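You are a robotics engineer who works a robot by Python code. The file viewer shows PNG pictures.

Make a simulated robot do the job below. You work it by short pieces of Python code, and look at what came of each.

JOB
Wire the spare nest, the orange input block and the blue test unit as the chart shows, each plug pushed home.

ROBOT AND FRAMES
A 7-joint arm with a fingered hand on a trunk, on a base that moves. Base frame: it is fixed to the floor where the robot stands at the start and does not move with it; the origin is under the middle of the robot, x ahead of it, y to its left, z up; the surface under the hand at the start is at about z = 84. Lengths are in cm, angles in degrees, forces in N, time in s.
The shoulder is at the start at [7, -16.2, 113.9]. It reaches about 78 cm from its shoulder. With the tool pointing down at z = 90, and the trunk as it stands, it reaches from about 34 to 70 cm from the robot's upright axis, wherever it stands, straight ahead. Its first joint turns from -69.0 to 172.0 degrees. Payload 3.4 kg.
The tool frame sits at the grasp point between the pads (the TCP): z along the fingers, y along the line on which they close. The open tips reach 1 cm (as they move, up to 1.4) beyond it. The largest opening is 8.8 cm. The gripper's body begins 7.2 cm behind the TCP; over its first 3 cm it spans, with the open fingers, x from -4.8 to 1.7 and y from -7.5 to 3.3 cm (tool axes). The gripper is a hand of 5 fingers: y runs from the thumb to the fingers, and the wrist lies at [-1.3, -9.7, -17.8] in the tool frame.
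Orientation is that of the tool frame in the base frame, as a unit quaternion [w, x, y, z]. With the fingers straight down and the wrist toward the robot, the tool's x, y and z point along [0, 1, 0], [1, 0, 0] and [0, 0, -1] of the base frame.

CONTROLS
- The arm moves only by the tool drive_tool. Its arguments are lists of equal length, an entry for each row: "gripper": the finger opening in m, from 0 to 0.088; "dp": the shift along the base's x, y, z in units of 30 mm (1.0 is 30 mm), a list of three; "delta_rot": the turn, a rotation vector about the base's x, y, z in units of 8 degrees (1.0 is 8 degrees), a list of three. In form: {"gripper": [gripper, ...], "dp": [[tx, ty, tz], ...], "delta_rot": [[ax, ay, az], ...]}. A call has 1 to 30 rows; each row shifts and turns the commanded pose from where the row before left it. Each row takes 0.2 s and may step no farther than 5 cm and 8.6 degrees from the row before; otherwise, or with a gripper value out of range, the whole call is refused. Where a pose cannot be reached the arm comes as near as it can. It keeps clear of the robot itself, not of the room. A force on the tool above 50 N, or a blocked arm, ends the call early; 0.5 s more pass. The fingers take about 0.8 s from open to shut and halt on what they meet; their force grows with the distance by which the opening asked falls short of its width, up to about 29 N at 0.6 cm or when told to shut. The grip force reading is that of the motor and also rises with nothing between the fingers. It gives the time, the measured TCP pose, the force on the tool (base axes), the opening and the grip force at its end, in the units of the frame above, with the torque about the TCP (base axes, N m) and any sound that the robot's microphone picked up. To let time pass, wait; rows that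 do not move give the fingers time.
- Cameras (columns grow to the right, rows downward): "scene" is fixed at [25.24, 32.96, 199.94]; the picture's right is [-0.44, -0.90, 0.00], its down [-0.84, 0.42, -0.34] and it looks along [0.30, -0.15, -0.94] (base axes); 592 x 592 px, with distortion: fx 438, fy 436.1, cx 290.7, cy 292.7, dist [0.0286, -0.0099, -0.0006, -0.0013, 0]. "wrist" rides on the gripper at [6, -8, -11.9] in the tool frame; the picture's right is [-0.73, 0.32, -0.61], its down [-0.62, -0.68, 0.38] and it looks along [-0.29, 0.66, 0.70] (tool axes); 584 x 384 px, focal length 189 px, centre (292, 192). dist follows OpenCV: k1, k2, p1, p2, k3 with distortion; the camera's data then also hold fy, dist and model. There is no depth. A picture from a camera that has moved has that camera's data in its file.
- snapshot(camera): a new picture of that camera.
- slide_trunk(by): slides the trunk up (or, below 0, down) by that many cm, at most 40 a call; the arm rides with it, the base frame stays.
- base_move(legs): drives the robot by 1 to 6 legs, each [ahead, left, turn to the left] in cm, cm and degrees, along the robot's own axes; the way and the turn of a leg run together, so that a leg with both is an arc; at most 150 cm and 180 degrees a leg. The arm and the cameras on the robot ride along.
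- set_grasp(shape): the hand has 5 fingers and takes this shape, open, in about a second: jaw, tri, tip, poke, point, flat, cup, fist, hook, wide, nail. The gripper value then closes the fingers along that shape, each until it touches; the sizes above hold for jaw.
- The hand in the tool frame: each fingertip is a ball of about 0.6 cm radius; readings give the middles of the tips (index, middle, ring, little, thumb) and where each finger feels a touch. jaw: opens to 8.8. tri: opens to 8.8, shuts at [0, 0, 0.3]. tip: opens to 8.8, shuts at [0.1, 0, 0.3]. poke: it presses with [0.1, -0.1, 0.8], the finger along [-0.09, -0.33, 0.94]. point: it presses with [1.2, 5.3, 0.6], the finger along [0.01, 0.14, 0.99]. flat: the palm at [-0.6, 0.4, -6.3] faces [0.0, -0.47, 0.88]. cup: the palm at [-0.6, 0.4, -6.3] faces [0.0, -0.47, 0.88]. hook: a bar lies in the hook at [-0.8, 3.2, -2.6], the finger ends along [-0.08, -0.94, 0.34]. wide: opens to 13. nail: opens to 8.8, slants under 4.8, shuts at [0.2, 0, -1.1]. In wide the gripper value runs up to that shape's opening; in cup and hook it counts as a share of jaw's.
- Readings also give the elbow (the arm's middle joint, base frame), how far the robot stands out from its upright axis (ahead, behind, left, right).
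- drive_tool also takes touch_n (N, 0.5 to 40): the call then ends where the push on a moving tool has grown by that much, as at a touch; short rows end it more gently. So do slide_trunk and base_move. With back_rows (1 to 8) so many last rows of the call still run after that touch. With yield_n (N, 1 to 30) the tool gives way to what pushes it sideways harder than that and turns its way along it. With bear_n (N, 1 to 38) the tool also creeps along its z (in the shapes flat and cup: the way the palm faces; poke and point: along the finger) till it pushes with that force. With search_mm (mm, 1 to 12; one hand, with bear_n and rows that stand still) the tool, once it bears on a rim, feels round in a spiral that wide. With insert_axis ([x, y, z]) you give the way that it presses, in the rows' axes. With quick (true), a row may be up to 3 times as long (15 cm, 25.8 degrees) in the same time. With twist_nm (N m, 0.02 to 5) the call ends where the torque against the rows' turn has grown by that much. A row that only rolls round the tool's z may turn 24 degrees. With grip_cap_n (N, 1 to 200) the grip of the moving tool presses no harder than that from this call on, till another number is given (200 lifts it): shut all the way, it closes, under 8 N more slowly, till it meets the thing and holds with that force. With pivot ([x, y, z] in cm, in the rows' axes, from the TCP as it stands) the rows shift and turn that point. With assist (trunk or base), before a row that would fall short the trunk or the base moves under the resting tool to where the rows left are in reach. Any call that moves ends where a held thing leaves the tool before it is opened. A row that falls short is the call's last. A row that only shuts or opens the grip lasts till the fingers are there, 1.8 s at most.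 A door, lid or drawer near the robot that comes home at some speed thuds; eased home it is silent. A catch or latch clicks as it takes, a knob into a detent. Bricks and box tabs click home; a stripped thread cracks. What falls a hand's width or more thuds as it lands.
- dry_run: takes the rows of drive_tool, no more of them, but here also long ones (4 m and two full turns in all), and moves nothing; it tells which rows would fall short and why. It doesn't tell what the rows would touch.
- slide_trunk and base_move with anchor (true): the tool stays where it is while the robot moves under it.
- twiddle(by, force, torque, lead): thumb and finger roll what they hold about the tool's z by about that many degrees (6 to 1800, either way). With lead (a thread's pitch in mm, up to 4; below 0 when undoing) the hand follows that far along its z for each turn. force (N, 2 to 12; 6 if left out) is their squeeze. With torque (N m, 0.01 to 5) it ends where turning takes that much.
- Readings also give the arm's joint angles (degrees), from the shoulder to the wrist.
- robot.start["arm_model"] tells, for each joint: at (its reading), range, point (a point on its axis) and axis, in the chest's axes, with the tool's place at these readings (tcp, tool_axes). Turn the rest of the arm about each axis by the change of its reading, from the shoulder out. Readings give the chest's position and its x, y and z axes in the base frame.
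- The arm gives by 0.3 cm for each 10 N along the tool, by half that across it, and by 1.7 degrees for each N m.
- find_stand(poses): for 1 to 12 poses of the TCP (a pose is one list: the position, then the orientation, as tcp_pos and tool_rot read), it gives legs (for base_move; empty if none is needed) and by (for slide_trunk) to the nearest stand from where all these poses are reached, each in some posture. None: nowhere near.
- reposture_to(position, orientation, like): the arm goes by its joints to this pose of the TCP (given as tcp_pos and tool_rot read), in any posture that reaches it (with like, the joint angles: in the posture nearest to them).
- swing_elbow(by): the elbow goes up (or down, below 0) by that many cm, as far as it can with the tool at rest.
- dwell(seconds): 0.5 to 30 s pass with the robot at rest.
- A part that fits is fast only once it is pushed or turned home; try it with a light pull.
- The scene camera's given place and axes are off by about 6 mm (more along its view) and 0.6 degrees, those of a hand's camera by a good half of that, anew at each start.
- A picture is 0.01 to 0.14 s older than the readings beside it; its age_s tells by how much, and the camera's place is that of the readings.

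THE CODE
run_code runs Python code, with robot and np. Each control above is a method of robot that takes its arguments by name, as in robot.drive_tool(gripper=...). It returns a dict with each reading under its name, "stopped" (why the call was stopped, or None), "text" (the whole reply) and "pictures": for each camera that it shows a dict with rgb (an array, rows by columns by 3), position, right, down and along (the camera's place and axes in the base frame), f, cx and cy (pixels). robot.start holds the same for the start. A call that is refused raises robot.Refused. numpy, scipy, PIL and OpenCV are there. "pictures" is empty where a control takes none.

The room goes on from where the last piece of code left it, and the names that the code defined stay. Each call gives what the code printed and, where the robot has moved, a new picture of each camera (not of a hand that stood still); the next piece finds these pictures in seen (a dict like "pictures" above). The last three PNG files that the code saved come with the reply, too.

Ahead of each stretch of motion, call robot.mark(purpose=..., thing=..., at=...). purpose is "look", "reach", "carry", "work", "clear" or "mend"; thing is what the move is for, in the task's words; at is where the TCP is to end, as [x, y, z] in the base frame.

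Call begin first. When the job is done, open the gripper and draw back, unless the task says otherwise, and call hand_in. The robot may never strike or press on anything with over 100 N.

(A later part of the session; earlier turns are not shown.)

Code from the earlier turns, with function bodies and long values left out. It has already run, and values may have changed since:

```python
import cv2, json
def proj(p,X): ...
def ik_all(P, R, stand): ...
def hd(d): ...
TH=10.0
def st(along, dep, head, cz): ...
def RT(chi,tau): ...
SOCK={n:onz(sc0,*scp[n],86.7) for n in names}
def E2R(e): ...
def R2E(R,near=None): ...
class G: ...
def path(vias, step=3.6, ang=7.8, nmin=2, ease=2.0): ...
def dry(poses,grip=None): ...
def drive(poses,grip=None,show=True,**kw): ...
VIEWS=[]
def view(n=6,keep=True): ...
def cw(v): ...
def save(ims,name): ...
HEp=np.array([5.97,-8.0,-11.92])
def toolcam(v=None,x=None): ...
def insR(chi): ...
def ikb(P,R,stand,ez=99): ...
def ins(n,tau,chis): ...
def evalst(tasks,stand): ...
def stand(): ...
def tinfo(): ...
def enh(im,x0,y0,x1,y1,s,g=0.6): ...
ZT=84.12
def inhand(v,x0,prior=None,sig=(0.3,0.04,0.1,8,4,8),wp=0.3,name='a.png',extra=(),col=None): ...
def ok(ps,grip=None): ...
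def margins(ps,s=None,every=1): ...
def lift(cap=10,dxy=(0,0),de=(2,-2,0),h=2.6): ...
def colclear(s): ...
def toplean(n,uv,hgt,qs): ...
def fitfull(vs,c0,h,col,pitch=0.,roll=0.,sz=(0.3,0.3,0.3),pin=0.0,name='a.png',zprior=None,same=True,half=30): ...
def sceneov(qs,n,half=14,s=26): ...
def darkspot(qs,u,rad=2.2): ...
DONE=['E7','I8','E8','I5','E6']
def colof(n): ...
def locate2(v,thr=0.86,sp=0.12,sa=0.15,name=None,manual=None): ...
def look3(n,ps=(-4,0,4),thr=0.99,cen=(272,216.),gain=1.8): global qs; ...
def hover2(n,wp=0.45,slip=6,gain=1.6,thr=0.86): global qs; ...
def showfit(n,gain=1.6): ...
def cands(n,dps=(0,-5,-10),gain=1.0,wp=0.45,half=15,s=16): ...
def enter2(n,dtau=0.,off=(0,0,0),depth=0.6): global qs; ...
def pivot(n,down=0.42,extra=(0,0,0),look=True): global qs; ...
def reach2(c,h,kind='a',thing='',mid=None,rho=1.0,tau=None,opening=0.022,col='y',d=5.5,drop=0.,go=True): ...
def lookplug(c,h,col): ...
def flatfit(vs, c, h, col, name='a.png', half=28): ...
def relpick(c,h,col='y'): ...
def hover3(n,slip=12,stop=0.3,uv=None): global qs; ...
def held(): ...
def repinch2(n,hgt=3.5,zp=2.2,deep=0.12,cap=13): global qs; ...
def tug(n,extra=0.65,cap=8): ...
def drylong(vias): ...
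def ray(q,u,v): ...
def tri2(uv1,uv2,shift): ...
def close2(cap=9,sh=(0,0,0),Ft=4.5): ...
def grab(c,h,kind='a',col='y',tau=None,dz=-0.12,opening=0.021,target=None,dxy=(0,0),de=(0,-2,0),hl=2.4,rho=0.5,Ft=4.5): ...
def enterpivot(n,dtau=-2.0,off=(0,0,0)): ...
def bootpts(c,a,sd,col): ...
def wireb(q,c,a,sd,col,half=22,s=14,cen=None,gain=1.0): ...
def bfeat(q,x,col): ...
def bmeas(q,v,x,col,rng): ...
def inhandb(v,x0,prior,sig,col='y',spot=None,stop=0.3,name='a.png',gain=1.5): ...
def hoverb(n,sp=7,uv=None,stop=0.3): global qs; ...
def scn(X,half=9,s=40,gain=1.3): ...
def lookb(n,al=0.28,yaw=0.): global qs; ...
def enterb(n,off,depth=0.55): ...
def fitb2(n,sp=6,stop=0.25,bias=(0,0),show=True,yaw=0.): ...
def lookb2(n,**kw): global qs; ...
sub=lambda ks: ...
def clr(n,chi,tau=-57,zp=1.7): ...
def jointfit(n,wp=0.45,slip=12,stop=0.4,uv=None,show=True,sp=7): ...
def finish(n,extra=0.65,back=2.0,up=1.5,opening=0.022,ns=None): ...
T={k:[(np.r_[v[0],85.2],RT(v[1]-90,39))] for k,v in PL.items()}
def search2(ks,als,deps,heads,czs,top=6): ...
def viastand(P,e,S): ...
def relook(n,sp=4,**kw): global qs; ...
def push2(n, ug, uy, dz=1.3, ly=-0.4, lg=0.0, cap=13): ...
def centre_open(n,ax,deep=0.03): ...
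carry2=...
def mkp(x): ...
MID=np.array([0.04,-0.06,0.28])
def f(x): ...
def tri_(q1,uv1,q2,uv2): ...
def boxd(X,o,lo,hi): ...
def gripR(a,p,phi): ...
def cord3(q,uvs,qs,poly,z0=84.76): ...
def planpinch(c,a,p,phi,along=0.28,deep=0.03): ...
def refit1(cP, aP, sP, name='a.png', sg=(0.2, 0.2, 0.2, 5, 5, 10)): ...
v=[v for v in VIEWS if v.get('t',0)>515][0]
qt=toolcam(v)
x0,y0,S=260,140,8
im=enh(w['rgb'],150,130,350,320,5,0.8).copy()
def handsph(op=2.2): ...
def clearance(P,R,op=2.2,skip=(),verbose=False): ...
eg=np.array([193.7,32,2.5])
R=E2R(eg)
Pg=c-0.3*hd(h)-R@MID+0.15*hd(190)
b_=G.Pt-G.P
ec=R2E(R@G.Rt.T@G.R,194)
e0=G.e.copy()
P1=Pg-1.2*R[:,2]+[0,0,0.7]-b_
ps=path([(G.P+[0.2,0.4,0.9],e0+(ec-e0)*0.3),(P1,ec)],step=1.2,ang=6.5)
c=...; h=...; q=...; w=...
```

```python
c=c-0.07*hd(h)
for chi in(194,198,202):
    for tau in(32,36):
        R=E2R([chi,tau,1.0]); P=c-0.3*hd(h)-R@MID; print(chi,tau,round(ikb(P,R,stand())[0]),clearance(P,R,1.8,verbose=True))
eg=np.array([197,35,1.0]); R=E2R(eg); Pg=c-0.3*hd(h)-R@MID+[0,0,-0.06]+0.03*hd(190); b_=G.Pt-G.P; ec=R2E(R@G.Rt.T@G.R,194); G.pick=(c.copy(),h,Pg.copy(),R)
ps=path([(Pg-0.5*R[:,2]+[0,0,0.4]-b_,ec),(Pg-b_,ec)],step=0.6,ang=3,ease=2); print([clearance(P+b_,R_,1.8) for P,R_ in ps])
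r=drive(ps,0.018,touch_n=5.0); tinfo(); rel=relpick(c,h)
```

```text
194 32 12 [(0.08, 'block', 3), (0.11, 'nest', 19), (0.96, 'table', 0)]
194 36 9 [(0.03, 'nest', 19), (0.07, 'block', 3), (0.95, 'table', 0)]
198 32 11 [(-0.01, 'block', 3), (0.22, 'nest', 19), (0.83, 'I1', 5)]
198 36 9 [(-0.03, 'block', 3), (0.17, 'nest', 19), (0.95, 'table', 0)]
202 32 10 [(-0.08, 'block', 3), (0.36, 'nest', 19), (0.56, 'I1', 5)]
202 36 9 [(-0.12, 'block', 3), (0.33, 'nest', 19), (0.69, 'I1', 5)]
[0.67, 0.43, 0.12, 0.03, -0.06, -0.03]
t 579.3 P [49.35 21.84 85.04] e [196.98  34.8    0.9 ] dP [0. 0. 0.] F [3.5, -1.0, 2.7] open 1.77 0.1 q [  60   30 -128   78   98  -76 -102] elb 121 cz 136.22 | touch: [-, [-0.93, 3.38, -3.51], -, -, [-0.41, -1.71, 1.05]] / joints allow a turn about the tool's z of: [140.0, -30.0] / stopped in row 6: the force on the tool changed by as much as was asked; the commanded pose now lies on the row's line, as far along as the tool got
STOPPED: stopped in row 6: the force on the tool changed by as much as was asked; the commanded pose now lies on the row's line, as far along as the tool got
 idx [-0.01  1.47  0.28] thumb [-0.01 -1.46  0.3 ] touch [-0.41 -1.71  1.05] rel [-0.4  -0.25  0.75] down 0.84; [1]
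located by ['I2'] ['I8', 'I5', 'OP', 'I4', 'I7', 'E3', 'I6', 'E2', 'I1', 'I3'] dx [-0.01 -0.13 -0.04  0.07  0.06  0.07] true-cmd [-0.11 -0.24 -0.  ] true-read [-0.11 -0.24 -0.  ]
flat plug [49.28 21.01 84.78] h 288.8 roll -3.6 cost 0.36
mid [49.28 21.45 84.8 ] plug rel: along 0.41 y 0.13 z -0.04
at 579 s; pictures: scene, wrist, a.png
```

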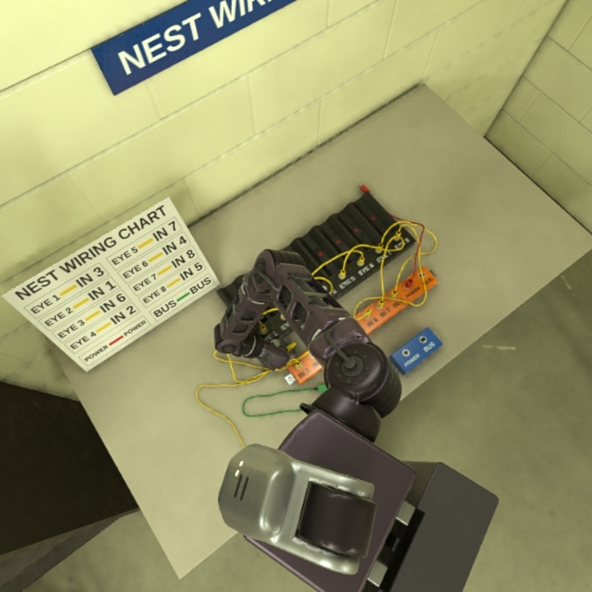

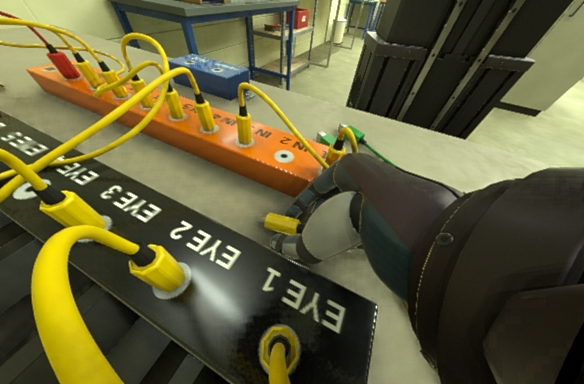

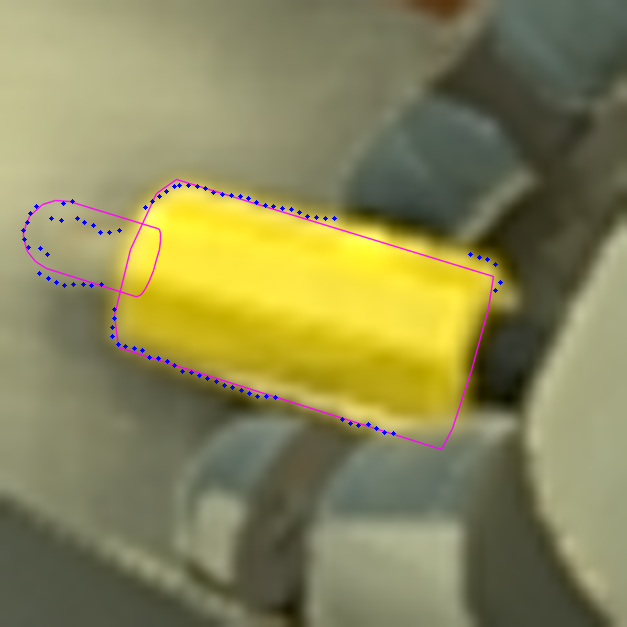

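```python
G.pick=(np.array([49.28,21.04,84.76]),289.0,Pg.copy(),R)
okc=close2(sh=np.array([0.06,0.01,-0.05]),Ft=3.0); print(okc,held())
if okc:
    robot.mark(purpose='carry',thing='yellow lead for EYE 4 - IN 2',at=(SOCK['E4']+[0,0,1.5]).tolist())
    print(lift(dxy=(0.5,-0.4),de=(-2,-4,0),h=2.6))
```

```text
t 580.5 P [49.35 21.89 85.06] e [196.99  35.     0.87] dP [-0.06  0.04  0.07] F [2.1, 0.3, 1.8] open 0.82 8.8 q [  60   30 -128   78   98  -76 -102] elb 121 cz 136.2 | mean force: [4.58, 0.43, 2.47] / touch: [[0.1, 0.72, 0.3], [-0.86, 3.24, -3.43], -, -, [-0.05, -0.82, 0.51]] / joints allow a turn about the tool's z of: [140.0, -30.0]
 idx [0.03 1.1  0.29] touch [0.1  0.72 0.3 ] rel [ 0.07 -0.38  0.01] down -0.04; thumb [ 0.03 -1.2   0.27] touch [-0.05 -0.82  0.51] rel [-0.08  0.38  0.24] down 0.25; [1]
in hand [ 0.39  0.05 -0.3  35.33 -6.19  5.41] sd [0.96 0.76] cost 0.29 n 67 tip [ 2.43 -0.25  1.62]
False True
at 580 s; pictures: scene, wrist, a.png
```

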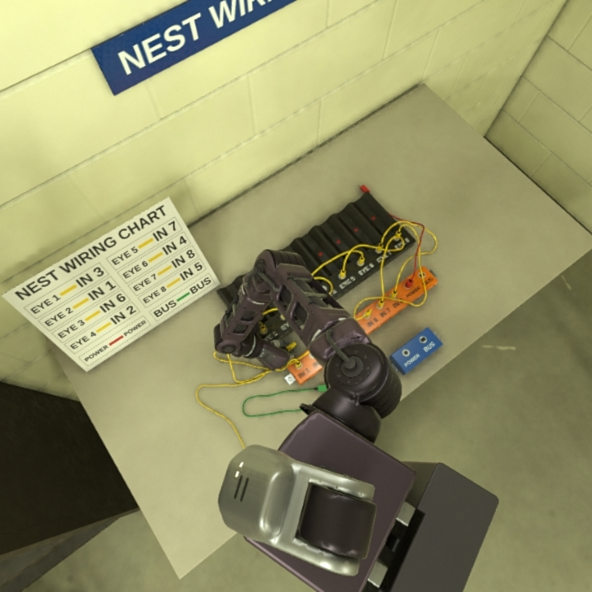

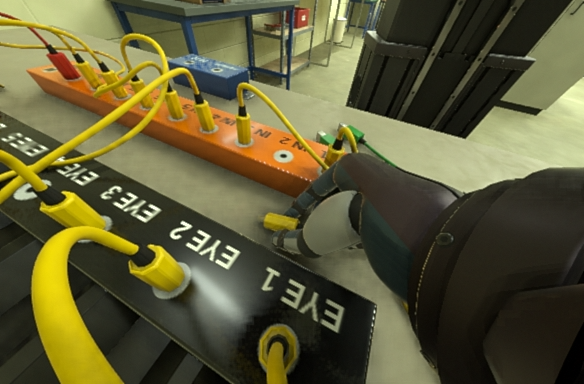

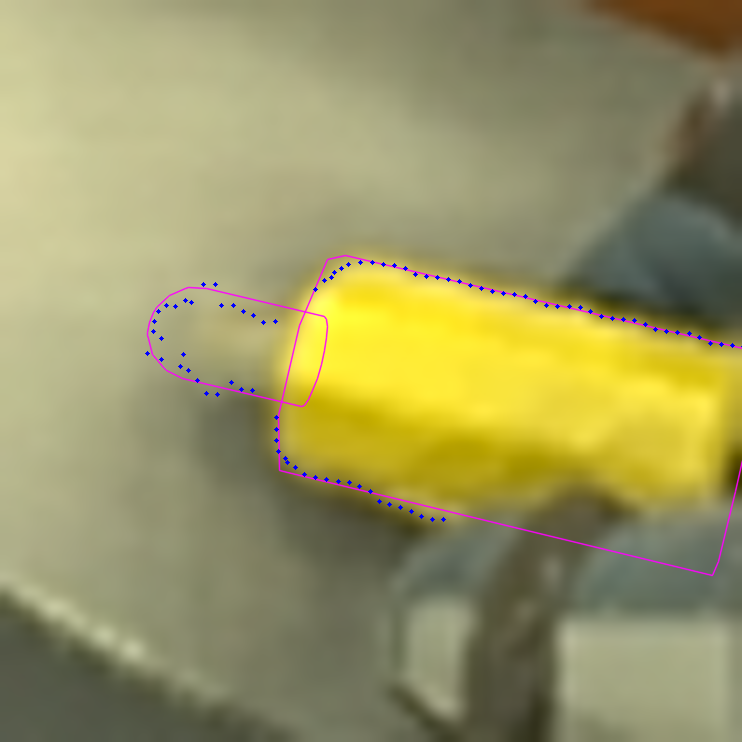

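```python
robot.mark(purpose='carry',thing='yellow lead for EYE 4 - IN 2',at=(SOCK['E4']+[0,0,1.5]).tolist())
print(lift(dxy=(0.5,-0.3),de=(-2,-3,0),h=2.6),held())
G.w=view(6,keep=False); G.x,G.c,G.a,G.side,_=inhand(G.w,[0.39,0,-0.05,35,-3,5],sig=(0.2,0.04,0.2,3.0,4,10),wp=0.3); G.x0=G.x.copy()
for chi in(112,118,125,130): clr('E4',chi,-58)
```

```text
t 581.9 P [49.63 21.52 87.5 ] e [194.86  31.73   0.85] dP [-0.28 -0.03 -0.09] F [0.8, 0.5, -0.3] open 0.45 4.5 q [  64   35 -127   86   98  -76 -102] elb 123 cz 136.2 | touch: [[0.06, 0.73, 0.27], -, -, -, [0.0, -0.63, 0.28]] / joints allow a turn about the tool's z of: [140.0, -40.0]
 idx [-0.03  1.1   0.34] touch [0.06 0.73 0.27] rel [ 0.09 -0.37 -0.07] down -0.11; thumb [-0.04 -1.01  0.27] touch [ 0.   -0.63  0.28] rel [0.04 0.38 0.01] down -0.01; []
in hand [ 0.4   0.05 -0.32 36.22 -9.3  -5.19] sd [1.62 1.13] cost 0.15 n 65 tip [ 2.35 -0.31  1.66]
False True
in hand [ 0.37  0.01 -0.37 38.17 -7.69 -6.84] sd [1.99 1.36] cost 0.18 n 64 tip [ 2.32 -0.27  1.69]
E4 112 margin 22 cam [49.9 -6.2 90.6] 1.9 I7 knuckle 4.0 E5 [ -20.   73.  -56.   70. -138.  -59.  124.]
E4 118 margin 18 cam [51.3 -7.1 90.6] 3.5 I8 knuckle 3.4 E5 [ -14.   72.  -61.   64. -145.  -63.  128.]
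E4 125 margin 12 cam [53.  -8.  90.6] 4.3 I8 knuckle 2.6 E5 [-32.  52.   3.  58. 152. -68. 160.]
E4 130 margin 8 cam [54.2 -8.5 90.6] 5.3 I8 knuckle 2.1 E5 [-28.  55.  -5.  53. 154. -73. 157.]
at 582 s; pictures: scene, wrist, a.png
```

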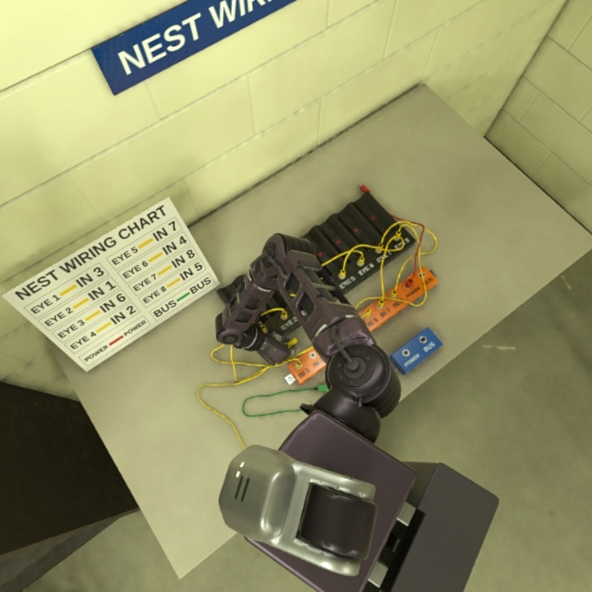

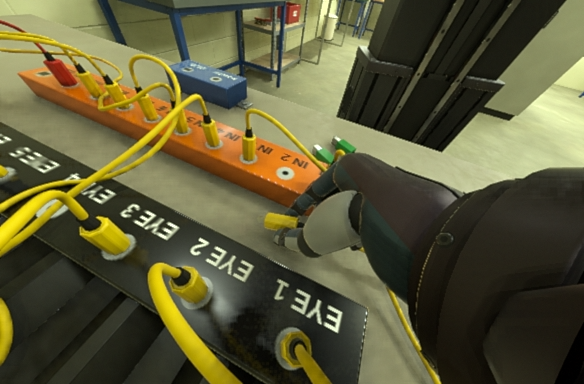

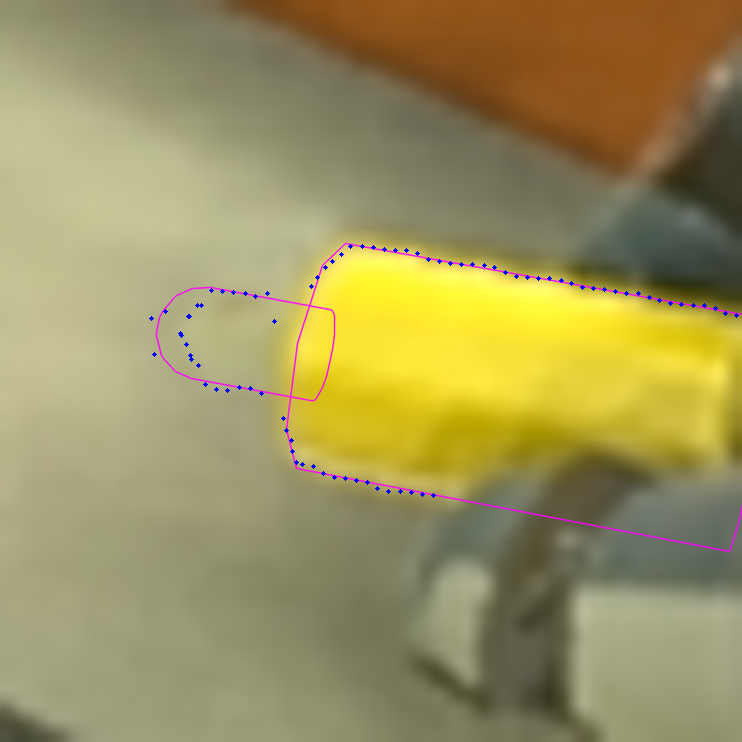

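```python
G.w=w=view(4); locate2(w); b_=G.Pt-G.P
eg=np.array([195,34,1.0]); R=E2R(eg); M_=SOCK['I1']*[1,1,0]+5.68*hd(TH)-7.0*hd(TH+90)+[0,0,84.78]; Pg=M_-R@MID; ec=R2E(R@G.Rt.T@G.R,194)
ps=path([(Pg+[-0.3,1.3,1.6]-b_,ec),(Pg+[0,0,0.45]-b_,ec)],step=1.8,ease=1.5); print(M_,[clearance(P+b_,R_,1.3) for P,R_ in ps],clearance(Pg,R,1.7,verbose=True),margins(ps).round())
if ok(ps,0):
    robot.mark(purpose='mend',thing='yellow lead plug (settle it in the pinch)',at=Pg.tolist())
    r=drive(ps,0.0)
    if not r['stopped']:
        P1=G.P.copy(); r=drive([(P1-[0,0,z],G.R) for z in(0.15,0.3,0.42,0.52,0.6)],0.0,touch_n=3.0); tinfo()
        G.w=w=view(4); locate2(w); print('tips over table %.2f'%((G.Pt+G.Rt@MID)[2]-ZT))
        G.x,G.c,G.a,G.side,_=inhand(G.w,G.x,sig=(0.2,0.04,0.2,5.0,4,10),wp=0.3)
```

```text
located by ['I2', 'BP'] ['I8', 'I5', 'OP', 'I4', 'I7', 'E3', 'I6', 'E2', 'I1', 'E1', 'I3'] dx [-0.07 -0.06  0.02 -0.13  0.08 -0.01] true-cmd [-0.3  -0.27 -0.03] true-read [-0.02 -0.24  0.06]
[50.28 15.89 84.78] [1.1, 0.99, 0.57, 0.27, 0.31] [(0.1, 'nest', 19), (0.11, 'block', 3), (0.91, 'E1', 23)] [10. 10.  9. 10. 11.]
5 rows: every row is in reach
t 583.4 P [50.25 16.08 85.36] e [194.97  33.96   0.87] dP [-0.21 -0.25 -0.11] F [-0.2, -0.1, -0.9] open 0.45 4.5 q [  60   39 -129   82   95  -74 -105] elb 122 cz 136.2 | touch: [[0.16, 0.63, 0.28], -, -, -, [-0.06, -0.65, 0.36]] / joints allow a turn about the tool's z of: [150.0, -40.0]
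t 584.9 P [50.21 16.3  85.08] e [194.97  33.96   0.87] dP [0. 0. 0.] F [0.4, 0.6, 1.2] open 0.44 5.6 q [  60   38 -128   81   95  -74 -106] elb 122 cz 136.2 | touch: [[0.09, 0.81, 0.42], -, -, -, [-0.03, -0.65, 0.28]] / joints allow a turn about the tool's z of: [160.0, -40.0] / stopped in row 5: the force on the tool changed by as much as was asked; the commanded pose now lies on the row's line, as far along as the tool got
STOPPED: stopped in row 5: the force on the tool changed by as much as was asked; the commanded pose now lies on the row's line, as far along as the tool got
 idx [0.05 1.02 0.39] touch [0.09 0.81 0.42] rel [ 0.04 -0.21  0.03] down -0.00; thumb [-0.04 -1.01  0.27] touch [-0.03 -0.65  0.28] rel [0.01 0.36 0.01] down 0.01; []
located by ['BP'] ['I8', 'I5', 'OP', 'I4', 'I7', 'E3', 'I6', 'E2', 'I3'] dx [-0.06  0.03 -0.09  0.03 -0.02  0.05] true-cmd [-0.04 -0.15 -0.06] true-read [-0.04 -0.15 -0.06]
tips over table 0.69
in hand [  0.32   0.01  -0.4   43.94  -4.28 -10.87] sd [2.11 1.49] cost 0.16 n 65 tip [ 2.2  -0.15  1.9 ]
at 585 s; pictures: scene, wrist, a.png
```

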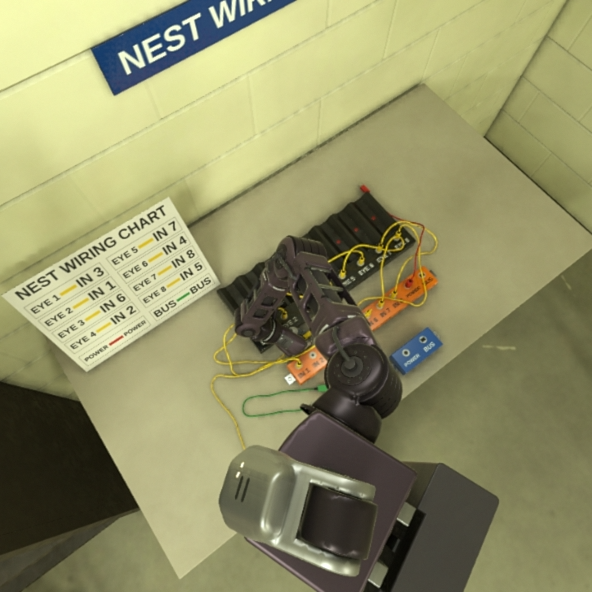

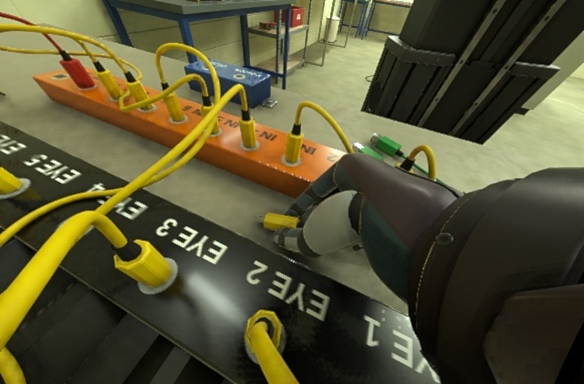

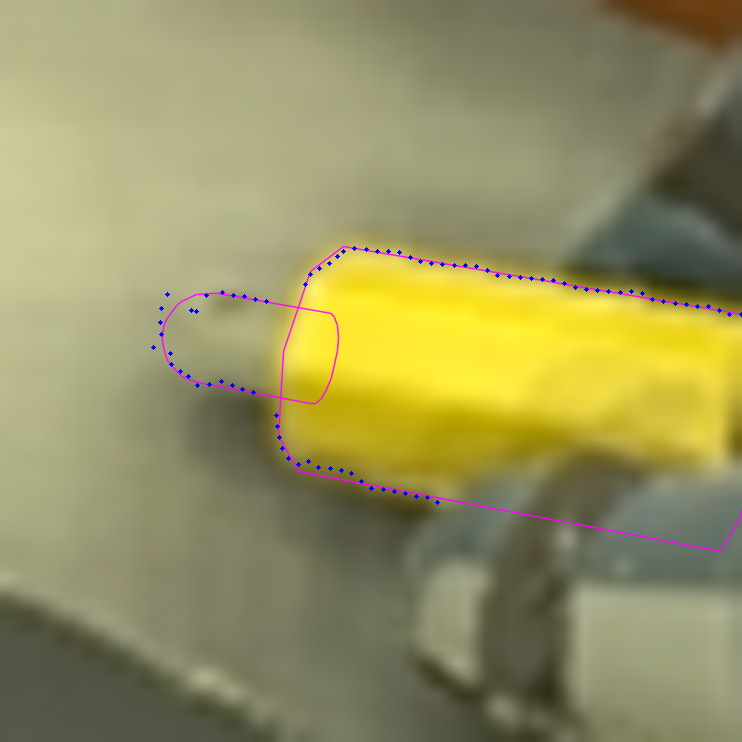

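```python
r=drive([(G.P,G.R)]*3,0.017); tinfo()
c0=G.Pt+G.Rt@G.c; c0[2]=84.76; rel=relpick(c0,284.0)
x,c,a,sd,D=fitfull([cw(G.w)],c0,284,'y',pitch=0,sz=(0.01,0.01,0.01),zprior=0.02,name='b.png')
```

```text
t 586.2 P [50.21 16.29 85.11] e [194.97  33.96   0.87] dP [ 0.   -0.01  0.03] F [0.7, -0.3, -0.2] open 1.62 0.0 q [  60   39 -128   82   95  -74 -106] elb 122 cz 136.2 | mean force: [-0.01, -0.15, 0.8] / joints allow a turn about the tool's z of: [160.0, -40.0]
 idx [0.01 1.48 0.38] thumb [-0.04 -1.65  0.29] []
located by ['BP'] ['I8', 'I5', 'OP', 'I4', 'I7', 'E3', 'I6', 'E2', 'I3'] dx [-0.06  0.01 -0.1  -0.   -0.02  0.05] true-cmd [-0.03 -0.17 -0.01] true-read [-0.03 -0.16 -0.04]
flat plug [50.3  15.75 84.77] h 279.7 roll 1.5 cost 0.19
mid [50.31 15.98 84.79] plug rel: along 0.22 y 0.07 z -0.03
c [50.36 15.79 84.89] h 276.8 pitch -4.9 roll 3.7 L 2.65 W 1.28 H 1.28 low -0.00 sd [0.05 0.03 0.1  2.58 4.21 3.18 0.01 0.01 0.01]
at 586 s; pictures: scene, wrist, a.png, b.png
```

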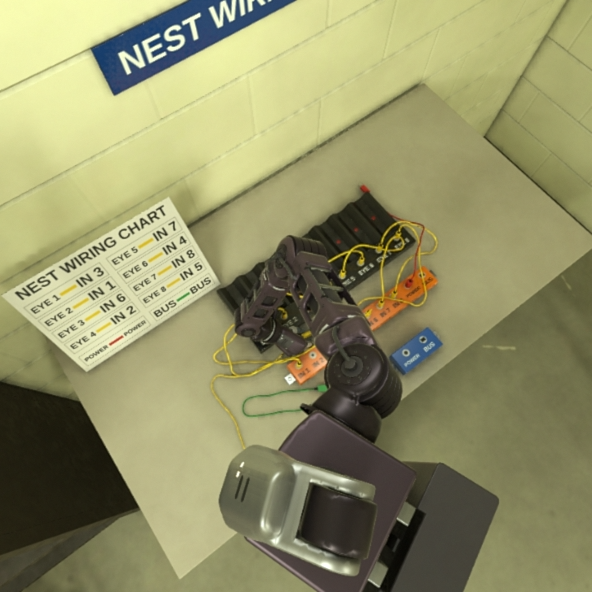

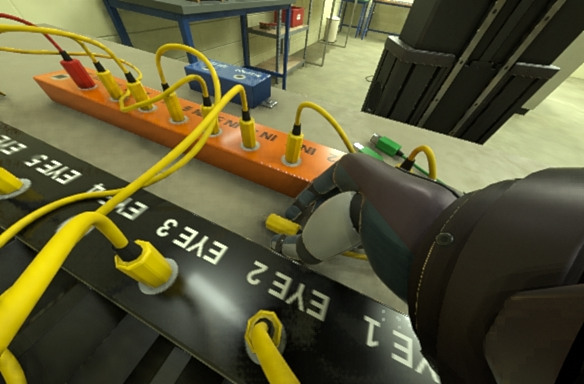

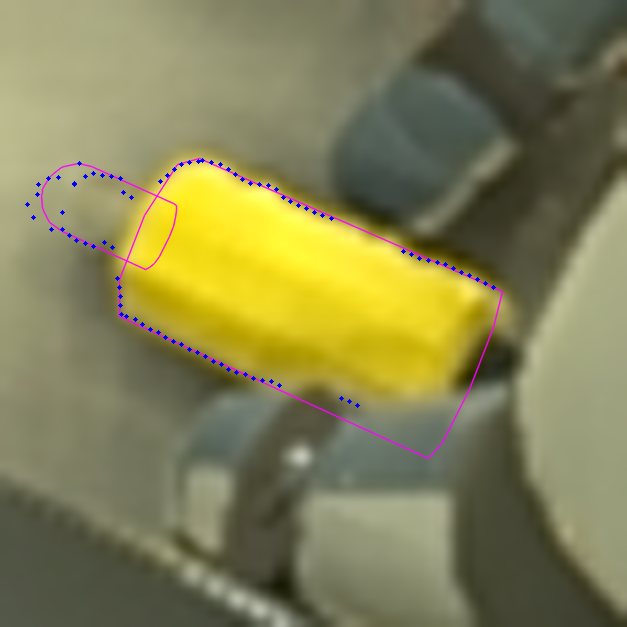

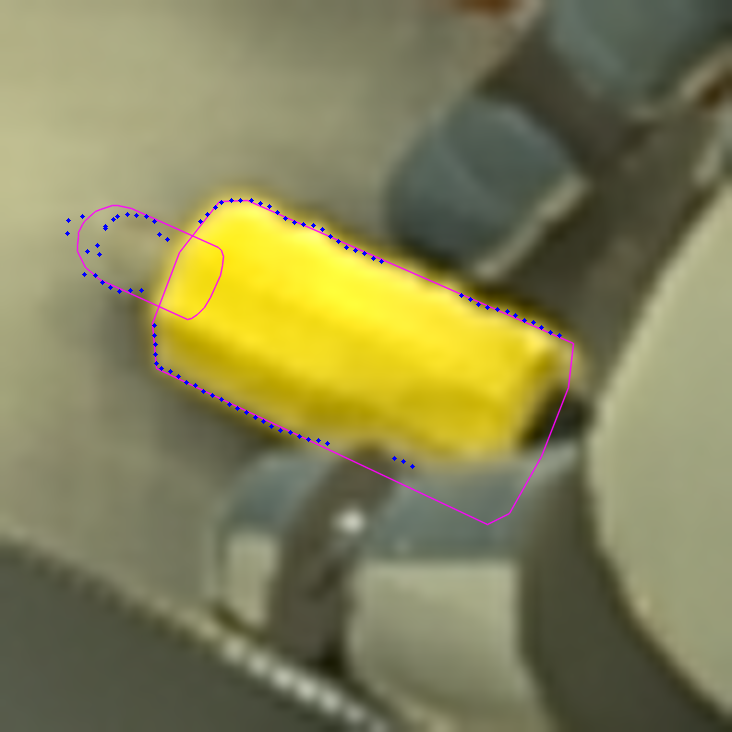

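```python
G.pick=(np.array([50.3,15.75,84.76]),280.0,Pg.copy(),R)
okc=close2(sh=-0.08*hd(280)+np.array([0,0,-0.03]),Ft=2.6); print(okc,held())
if okc:
    robot.mark(purpose='carry',thing='yellow lead for EYE 4 - IN 2',at=(SOCK['E4']+[0,0,1.5]).tolist())
    print(lift(dxy=(0.3,-0.1),de=(-2,-3,0),h=2.8))
```

```text
t 587.5 P [50.17 16.38 85.07] e [194.94  34.03   0.79] dP [-0.03  0.    0.13] F [-1.6, -1.3, 5.1] open 0.8 9.3 q [  60   38 -128   81   96  -74 -106] elb 122 cz 136.31 | mean force: [0.07, -0.57, 4.3] / touch: [[-0.1, 0.9, 0.56], -, -, -, [-0.05, -0.81, 0.39]] / joints allow a turn about the tool's z of: [160.0, -40.0]
 idx [-0.03  1.09  0.36] touch [-0.1   0.9   0.56] rel [-0.07 -0.19  0.2 ] down 0.20; thumb [ 0.18 -1.22  0.33] touch [-0.05 -0.81  0.39] rel [-0.23  0.41  0.06] down 0.18; []
in hand [ 0.09  0.03 -0.23 34.03 -1.09 18.36] sd [0.98 0.81] cost 0.27 n 57 tip [ 2.23 -0.05  1.52]
True True
t 589.0 P [50.55 16.26 87.87] e [193.09  31.08   1.  ] dP [ 0.05 -0.02  0.13] F [-0.1, -0.5, 0.2] open 0.49 4.3 q [  64   44 -127   89   95  -74 -105] elb 125 cz 136.31 | touch: [[0.19, 0.53, 0.35], -, -, -, [0.04, -0.71, 0.36]] / joints allow a turn about the tool's z of: [150.0, -40.0]
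 idx [0.08 0.99 0.38] touch [0.19 0.53 0.35] rel [ 0.11 -0.46 -0.03] down -0.09; thumb [ 0.   -1.16  0.27] touch [ 0.04 -0.71  0.36] rel [0.04 0.45 0.09] down 0.06; []
in hand [ 0.15  0.01 -0.17 34.22 -2.3  24.85] sd [1.7  1.14] cost 0.22 n 59 tip [ 2.21 -0.13  1.6 ]
True
at 589 s; pictures: scene, wrist, a.png
```

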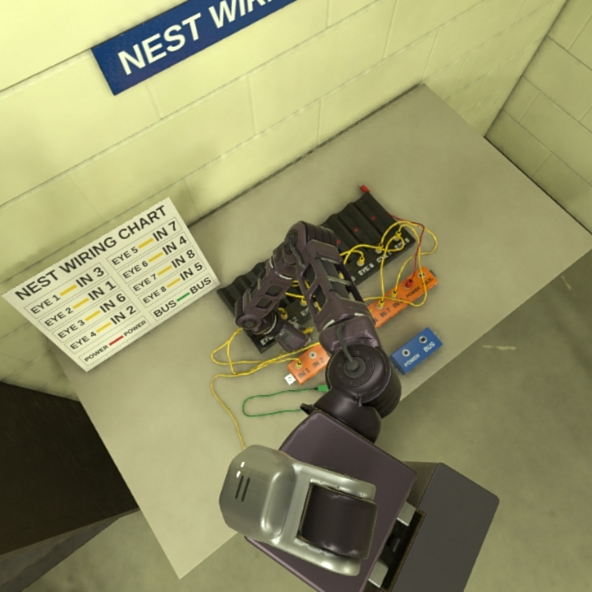

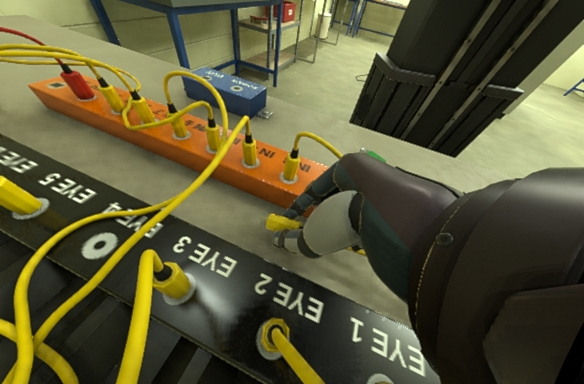

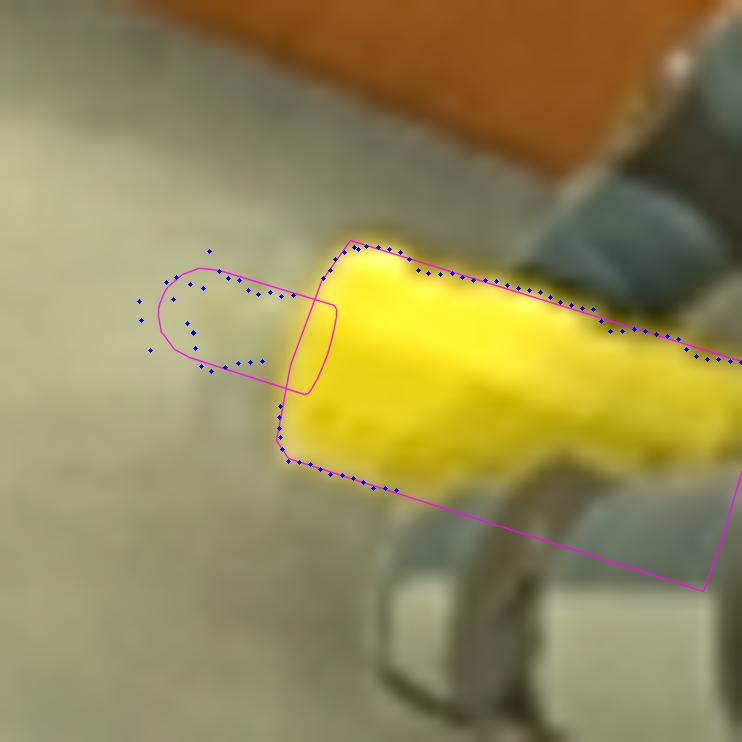

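```python
n='E4'
for chi in(120,125):
    ps=carry2(n,chi,1.1,3,lambda P0,e0,Ph,ei:[(np.array([52,14.5,94.]),e0+(ei-e0)*0.25),(np.array([56.5,9,97.5]),e0+(ei-e0)*0.65)],last=(-0.2,0,3.2),step=2.5,ang=7)
    print(margins(ps).round(), np.array([(P+R@HEp)[2] for P,R in ps]).round(0),[clearance(P,R,1.3) for P,R in ps],clearance(ps[-1][0]-[0,0,2.3],ps[-1][1],1.3,verbose=True)); ok(ps,0)
```

```text
[11. 12. 13. 15. 16. 17. 18. 18. 21. 19. 14. 13. 12. 10.  8.  6. 17. 16. 15. 15.] [102. 103. 105. 106. 107. 107. 107. 107. 107. 107. 106. 105. 104. 103. 101. 100.  98.  95.  93.  92.] [1.23, 2.0, 3.35, 4.63, 4.67, 4.59, 4.64, 4.87, 5.27, 5.76, 6.25, 6.46, 6.43, 6.33, 6.18, 5.96, 5.62, 3.09, 1.53, 1.12] [(0.54, 'block', 25), (0.61, 'nest', 16), (0.96, 'I8', 25)]
20 rows: would fall short: row 13, 14, 15, 16, 17, 18, 19, 20 (row 13: joint 3, 7 at its end (1 is at the shoulder); short by 0.4 cm and 3.0 degrees; another posture of the arm reaches the last pose; with assist the robot looks for a place from which the rows are in reach)
[12. 12. 14. 15. 16. 17. 18. 18. 20. 16. 14. 10.  8.  6.  3. 15. 13. 12. 11.] [102. 103. 105. 106. 107. 107. 107. 107. 107. 106. 106. 105. 103. 102. 100.  98.  95.  93.  92.] [1.24, 2.08, 3.52, 4.75, 4.65, 4.59, 4.7, 5.01, 5.48, 6.01, 6.47, 6.48, 6.4, 6.25, 6.04, 5.7, 3.66, 2.14, 1.76] [(0.61, 'nest', 16), (1.16, 'block', 25), (1.63, 'I8', 25)]
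19 rows: would fall short: row 13, 14, 15, 16, 17, 18, 19 (row 13: joint 3, 7 at its end (1 is at the shoulder); short by 0.8 cm and 6.0 degrees; another posture of the arm reaches the last pose; with assist the robot looks for a place from which the rows are in reach)
at 589 s; pictures: scene, wrist
```

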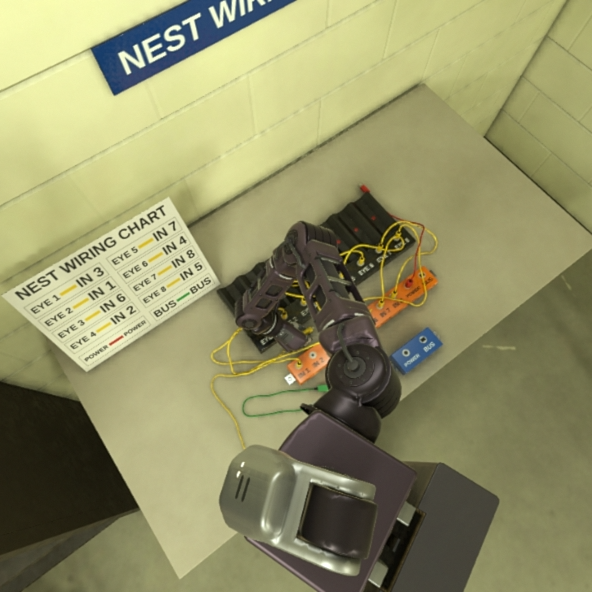

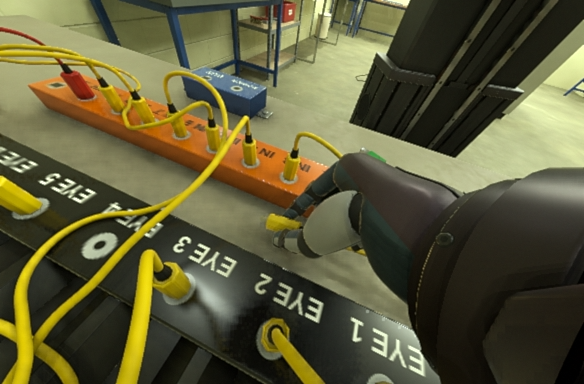

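```python
T['L1b']=[(np.array([25,44,85.2]),RT(82,41))]; T['G1']=[(np.array([35.9,18.6,85.2]),RT(160,39))]; T['G2']=[(np.array([31.9,19.9,85.2]),RT(163,39))]
T['E4']=ins('E4',-58,[125]); T['I2']=ins('I2',-56,[106]); T['OB']=ins('OB',-56,[100]); T['BB']=ins('BB',-56,[100])
for al in(22,19,16,12):
    for hh in(26,32,38):
        S=st(al,3.5,hh,136.3); print(al,hh,np.round(S[:2],1),np.round(colclear(S),1),{k:int(v) for k,v in evalst(sub(['E4','L1b','I2','G1','G2','OB','BB']),S).items()})
Ri=insR(124); ei=R2E(Ri,124); ei[1]-=3; Ri=E2R(ei); Ph=SOCK[n]+[0,0,1.1]-Ri@G.c+[0,0,2.355]; print(Ph,ei)
for al in(20,17):
    S2=st(al,3.5,32,stand()[3]); Pc,ec=viastand(Ph+[-0.5,0,6.5],ei+[0,8,0],S2); e0=G.e.copy()
    ps=path([(np.array([52,16.5,94.]),e0+(ec-e0)*np.array([0.4,0.25,0.3])),(Pc,ec)],step=2.5,ang=7); print(al,Pc,ec,margins(ps).round(),min(clearance(P,R,1.3) for P,R in ps)); ok(ps,0)
```

```text
22 26 [16.2 21.1] [ 6.6 16.9] {'E4': 27, 'L1b': 39, 'I2': 31, 'G1': 19, 'G2': 20, 'OB': 0, 'BB': 6}
22 32 [16.2 21.1] [ 5.1 16.9] {'E4': 26, 'L1b': 43, 'I2': 32, 'G1': 21, 'G2': 22, 'OB': -11, 'BB': 4}
22 38 [16.2 21.1] [ 3.6 16.9] {'E4': 24, 'L1b': 47, 'I2': 33, 'G1': 24, 'G2': 25, 'OB': -5, 'BB': 2}
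19 26 [16.8 18.1] [ 6.6 19.8] {'E4': 30, 'L1b': 34, 'I2': 30, 'G1': 20, 'G2': 21, 'OB': 8, 'BB': 9}
19 32 [16.8 18.1] [ 5.1 19.8] {'E4': 31, 'L1b': 38, 'I2': 30, 'G1': 23, 'G2': 23, 'OB': 4, 'BB': 5}
19 38 [16.8 18.1] [ 3.6 19.8] {'E4': 28, 'L1b': 42, 'I2': 31, 'G1': 25, 'G2': 26, 'OB': 0, 'BB': 2}
16 26 [17.3 15.1] [ 6.6 22.7] {'E4': 34, 'L1b': 28, 'I2': 30, 'G1': 19, 'G2': 20, 'OB': 14, 'BB': 11}
16 32 [17.3 15.1] [ 5.1 22.7] {'E4': 35, 'L1b': 33, 'I2': 30, 'G1': 21, 'G2': 22, 'OB': 11, 'BB': 7}
16 38 [17.3 15.1] [ 3.6 22.7] {'E4': 33, 'L1b': 37, 'I2': 30, 'G1': 24, 'G2': 24, 'OB': 7, 'BB': 4}
12 26 [18.  11.2] [ 6.6 26.7] {'E4': 37, 'L1b': -90, 'I2': 30, 'G1': 18, 'G2': 11, 'OB': 17, 'BB': 14}
12 32 [18.  11.2] [ 5.1 26.7] {'E4': 41, 'L1b': -90, 'I2': 30, 'G1': 21, 'G2': 21, 'OB': 13, 'BB': 10}
12 38 [18.  11.2] [ 3.6 26.7] {'E4': 38, 'L1b': 30, 'I2': 30, 'G1': 24, 'G2': 24, 'OB': 8, 'BB': 7}
[59.33  6.21 91.23] [124.   -58.78  -2.3 ]
20 [56.93 16.46 97.73] [123.94 -50.78  -2.3 ] [11. 12. 14. 15. 17. 19. 21. 23. 27. 31. 33. 25. 22. 21. 21. 21. 22. 22.] 1.17
18 rows: would fall short: row 15, 16, 17 (row 15: joint 3, 7 at its end (1 is at the shoulder); short by 0.3 cm and 4.0 degrees; another posture of the arm reaches the last pose; with assist the robot looks for a place from which the rows are in reach)
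17 [56.41 19.42 97.73] [123.94 -50.78  -2.3 ] [11. 12. 14. 15. 17. 19. 21. 23. 28. 31. 34. 31. 23. 23. 23. 24. 24. 24.] 1.17
18 rows: would fall short: row 15, 16, 17 (row 15: joint 3, 5, 7 at its end (1 is at the shoulder); short by 0.2 cm and 4.0 degrees; another posture of the arm reaches the last pose; with assist the robot looks for a place from which the rows are in reach)
at 589 s; pictures: scene, wrist
```

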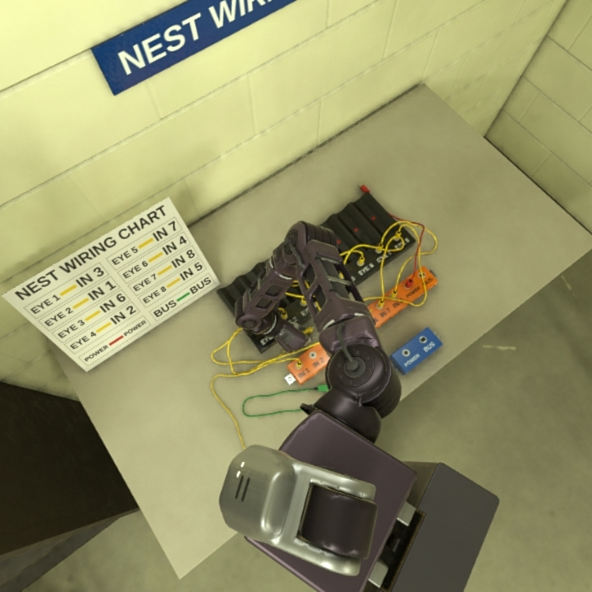

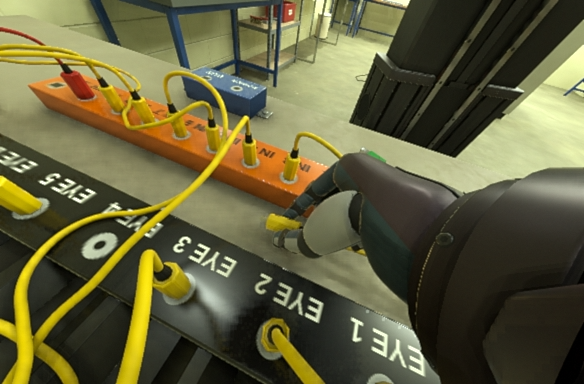

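```python
S2=st(18,3.5,32,stand()[3]); Pc,ec=viastand(Ph+[-0.5,0,6.5],ei+[0,8,0],S2); e0=G.e.copy(); print(Pc,ec)
cand={}
for k,vs in dict(A=[([51,16.5,93.],[160,18,0]),([52,17,97.],[122,-12,-1])],B=[([50.5,16.5,93.5],[150,18,0]),([52,17,97.],[108,-15,-1])],C=[([51,16.5,93.],[165,15,0]),([53,17,97.],[130,-18,-1])]).items():
    ps=path([(np.array(p),np.array(e,float)) for p,e in vs]+[(Pc,ec)],step=2.5,ang=7); print(k,margins(ps).round(),min(clearance(P,R,1.3) for P,R in ps)); cand[k]=(ok(ps,0),ps)
    o=dry(ps,0); print({kk:o[kk] for kk in o if kk not in('text','pictures') and 'joint' in kk})
```

```text
[56.58 18.43 97.73] [123.94 -50.78  -2.3 ]
A [11. 13. 13. 14. 15. 17. 21. 23. 26. 30. 35. 34. 22. 20. 20. 20. 22. 23. 23. 23.] 1.19
20 rows: would fall short: row 17, 18, 19 (row 17: joint 3, 5 at its end (1 is at the shoulder); short by 0.4 cm and 3.0 degrees; another posture of the arm reaches the last pose; with assist the robot looks for a place from which the rows are in reach)
{}
B [11. 13. 13. 13. 16. 18. 19. 22. 24. 30. 33. 36. 24. 21. 20. 20. 20. 21. 22. 23. 24. 23.] 1.2
22 rows: would fall short: row 18, 19, 20, 21 (row 18: joint 3, 5 at its end (1 is at the shoulder); short by 0.4 cm and 4.0 degrees; another posture of the arm reaches the last pose; with assist the robot looks for a place from which the rows are in reach)
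{}
C [11. 12. 14. 15. 17. 18. 20. 23. 28. 31. 37. 25. 21. 21. 20. 21. 22. 23. 23.] 1.21
19 rows: would fall short: row 16, 17, 18, 19 (row 16: joint 3, 5, 7 at its end (1 is at the shoulder); short by 0.4 cm and 3.0 degrees; another posture of the arm reaches the last pose; with assist the robot looks for a place from which the rows are in reach)
{}
at 589 s; pictures: scene, wrist
```

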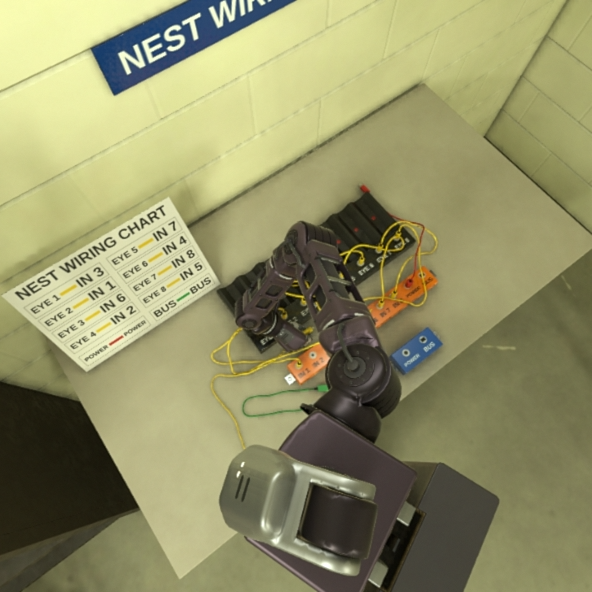

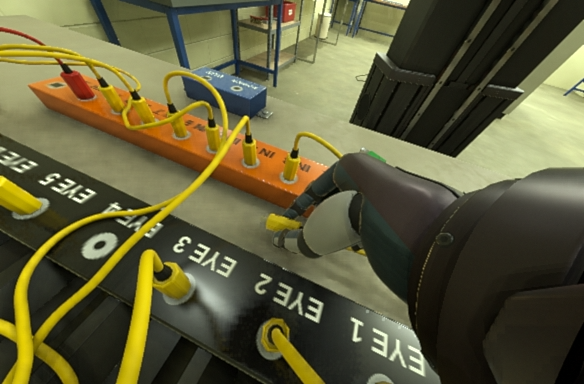

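```python
print([(j['range']) for j in robot.start['arm_model']['joints']] if 'joints' in robot.start['arm_model'] else robot.start['arm_model'])
print(G.r['joint angles'],G.r['elbow'])
ps=cand['A'][1]
for i in(0,4,8,10,12,14,19):
    P,R=ps[i]; q_,m_,E_,Ec_=ik_all(P,R,stand()); print(i,P.round(0),R2E(R,150).round(0))
    k=np.nonzero((m_>0)&(E_[:,2]>103)&(q_[:,1]>0))[0]
    for j in k[::max(1,len(k)//7)]: print('    ',q_[j].round().astype(int),int(m_[j]),E_[j].round())
```

```text
{'at': [130.33, 56.61, -103.22, 128.91, 84.82, -80.82, 72.51], 'range': [[-66.0, 170.0], [-23.0, 147.0], [-147.0, 147.0], [2.0, 144.0], [-164.0, 164.0], [-81.0, 81.0], [-172.0, 172.0]], 'point': [[6.95, -9.31, 0.02], [6.95, -15.96, 0.03], [10.84, -23.7, 3.35], [22.09, -40.21, 12.09], [27.19, -33.24, 13.92], [33.11, -16.53, 14.78], [36.43, -16.54, 10.39]], 'axis': [[0.0, -1.0, 0.0018], [0.6475, -0.0014, -0.762], [0.4193, -0.8343, 0.3578], [-0.4849, 0.1274, 0.8653], [0.3339, 0.9414, 0.0485], [0.7612, -0.2996, 0.5751], [0.602, -0.003, -0.7985]], 'slides': [False, False, False, False, False, False, False], 'tcp': [42.81, -15.33, -3.01], 'tool_axes': [[0.001, 1.0, -0.0029], [1.0, -0.001, 0.0003], [0.0003, -0.0029, -1.0]]}
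[63.7, 44.1, -127.3, 88.8, 95.4, -74.2, -105.1] [57.01, 13.79, 124.54]
0 [51. 16. 88.] [191.  30.   1.]
     [  74   37 -146   88  -71   62   71] 0 [ 59.  17. 127.]
     [  70   41 -137   88  -77   67   73] 9 [ 58.  15. 126.]
     [  64   45 -128   88  -82   73   74] 7 [ 57.  13. 125.]
     [  58   48 -117   88  -88   79   75] 1 [ 56.  11. 123.]
     [  72   39 -142   88  106  -64 -108] 5 [ 58.  16. 126.]
     [  67   43 -133   88  100  -70 -106] 10 [ 58.  14. 125.]
     [  61   46 -122   88   95  -76 -106] 4 [ 57.  12. 124.]
4 [51. 16. 92.] [167.  21.   0.]
     [  81   54 -143   93  -58   58   68] 3 [ 58.   9. 131.]
     [  75   58 -132   93  -65   63   71] 14 [ 57.   7. 130.]
     [  66   61 -119   93  -71   69   74] 11 [ 56.   6. 128.]
     [  56   63 -104   93  -76   75   76] 5 [ 54.   4. 126.]
     [  81   54 -143   93  122  -58 -112] 3 [ 58.   9. 131.]
     [  75   58 -132   93  115  -63 -109] 14 [ 57.   7. 130.]
     [  66   61 -119   93  109  -69 -106] 11 [ 56.   6. 128.]
     [  56   63 -104   93  104  -75 -104] 5 [ 54.   4. 126.]
8 [51. 17. 95.] [142.   9.  -0.]
     [ 80   2 133 101  80  77 -27] 3 [ 56.  33. 129.]
     [ 90  12 146 101  67  62 -22] 0 [ 59.  28. 134.]
     [ 52  78 -98 101 -64  58  75] 22 [ 51.  -2. 130.]
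     [  1  72 -35 101 -78  74  81] 7 [ 47.  -4. 125.]
     [  84    6  138  101 -105  -71  154] 8 [ 57.  31. 131.]
     [  83   74 -137  101  127  -50 -111] 10 [ 53.   0. 133.]
     [  26   77  -67  101  110  -64 -102] 16 [ 49.  -3. 128.]
     [ -6  67 -22 101  98 -80 -98] 0 [ 45.  -4. 123.]
10 [51. 17. 96.] [131.   1.  -1.]
     [ 84   9 136 106  86  79 -32] 2 [ 58.  30. 131.]
     [  92   82 -145  106  -50   40   68] 2 [ 50.  -3. 134.]
     [-15  80 -25 106 -68  55  79] 25 [ 46.  -6. 129.]
     [-26  65  -1 106 -81  72  84] 9 [ 41.  -6. 124.]
     [ 88  13 141 106 -99 -72 149] 6 [ 59.  28. 133.]
     [  44   85  -92  106  121  -46 -106] 35 [ 48.  -4. 132.]
     [-23  74 -11 106 106 -62 -98] 19 [ 44.  -6. 127.]
     [-26  59   4 106  94 -79 -95] 2 [ 40.  -5. 121.]
12 [52. 17. 97.] [122.  -9.  -1.]
     [-66 124 -17 113  50  30 -23] 0 [ 57.   6. 141.]
     [-49 100 -12 113 -24  23  41] 16 [ 50.  -4. 137.]
     [ -49  100  -12  113  156  -23 -139] 7 [ 50.  -4. 137.]
     [ 93  23 145 113  87  70 -43] 2 [ 60.  23. 136.]
     [-46  67  14 113 -77  54  81] 19 [ 39.  -8. 126.]
     [ 87  16 139 113 -87 -81 137] 0 [ 59.  26. 133.]
     [ -52   76   12  113  111  -44 -103] 13 [ 42.  -8. 130.]
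     [-38  52  19 113  92 -72 -96] 9 [ 35.  -6. 120.]
14 [53. 17. 97.] [122. -23.  -1.]
     [-64 119 -21 115  65  35 -49] 1 [ 55.   3. 140.]
     [-34  99 -32 115  12  19  -4] 29 [ 48.  -5. 138.]
     [ -59  113  -20  115 -125  -29  138] 6 [ 54.   1. 140.]
     [ 90  26 144 115  95  81 -58] 0 [ 60.  21. 134.]
     [-54  61  21 115 -75  46  67] 11 [ 35.  -9. 126.]
     [-40  42  27 115 -89  71  71] 10 [ 30.  -5. 118.]
     [ -59   67   20  115  111  -39 -116] 6 [ 37.  -9. 128.]
     [ -44   47   25  115   94  -63 -109] 17 [ 31.  -7. 120.]
19 [57. 18. 98.] [124. -51.  -2.]
     [-30  21  39 107 -86  78  38] 3 [ 25.   2. 111.]
     [-61  72   8 107  -4  28 -18] 5 [ 39.  -9. 129.]
     [-52  55  17 107 -46  37  17] 13 [ 32.  -9. 124.]
     [-43  38  26 107 -70  54  32] 23 [ 28.  -5. 117.]
     [-32  23  37 107 -84  74  37] 6 [ 25.   1. 112.]
     [ -52   55   17  107  134  -37 -163] 9 [ 32.  -9. 124.]
     [ -43   38   26  107  110  -54 -148] 23 [ 28.  -5. 117.]
     [ -32   23   37  107   96  -74 -143] 6 [ 25.   1. 112.]
at 589 s; pictures: none, as the robot has not moved
```

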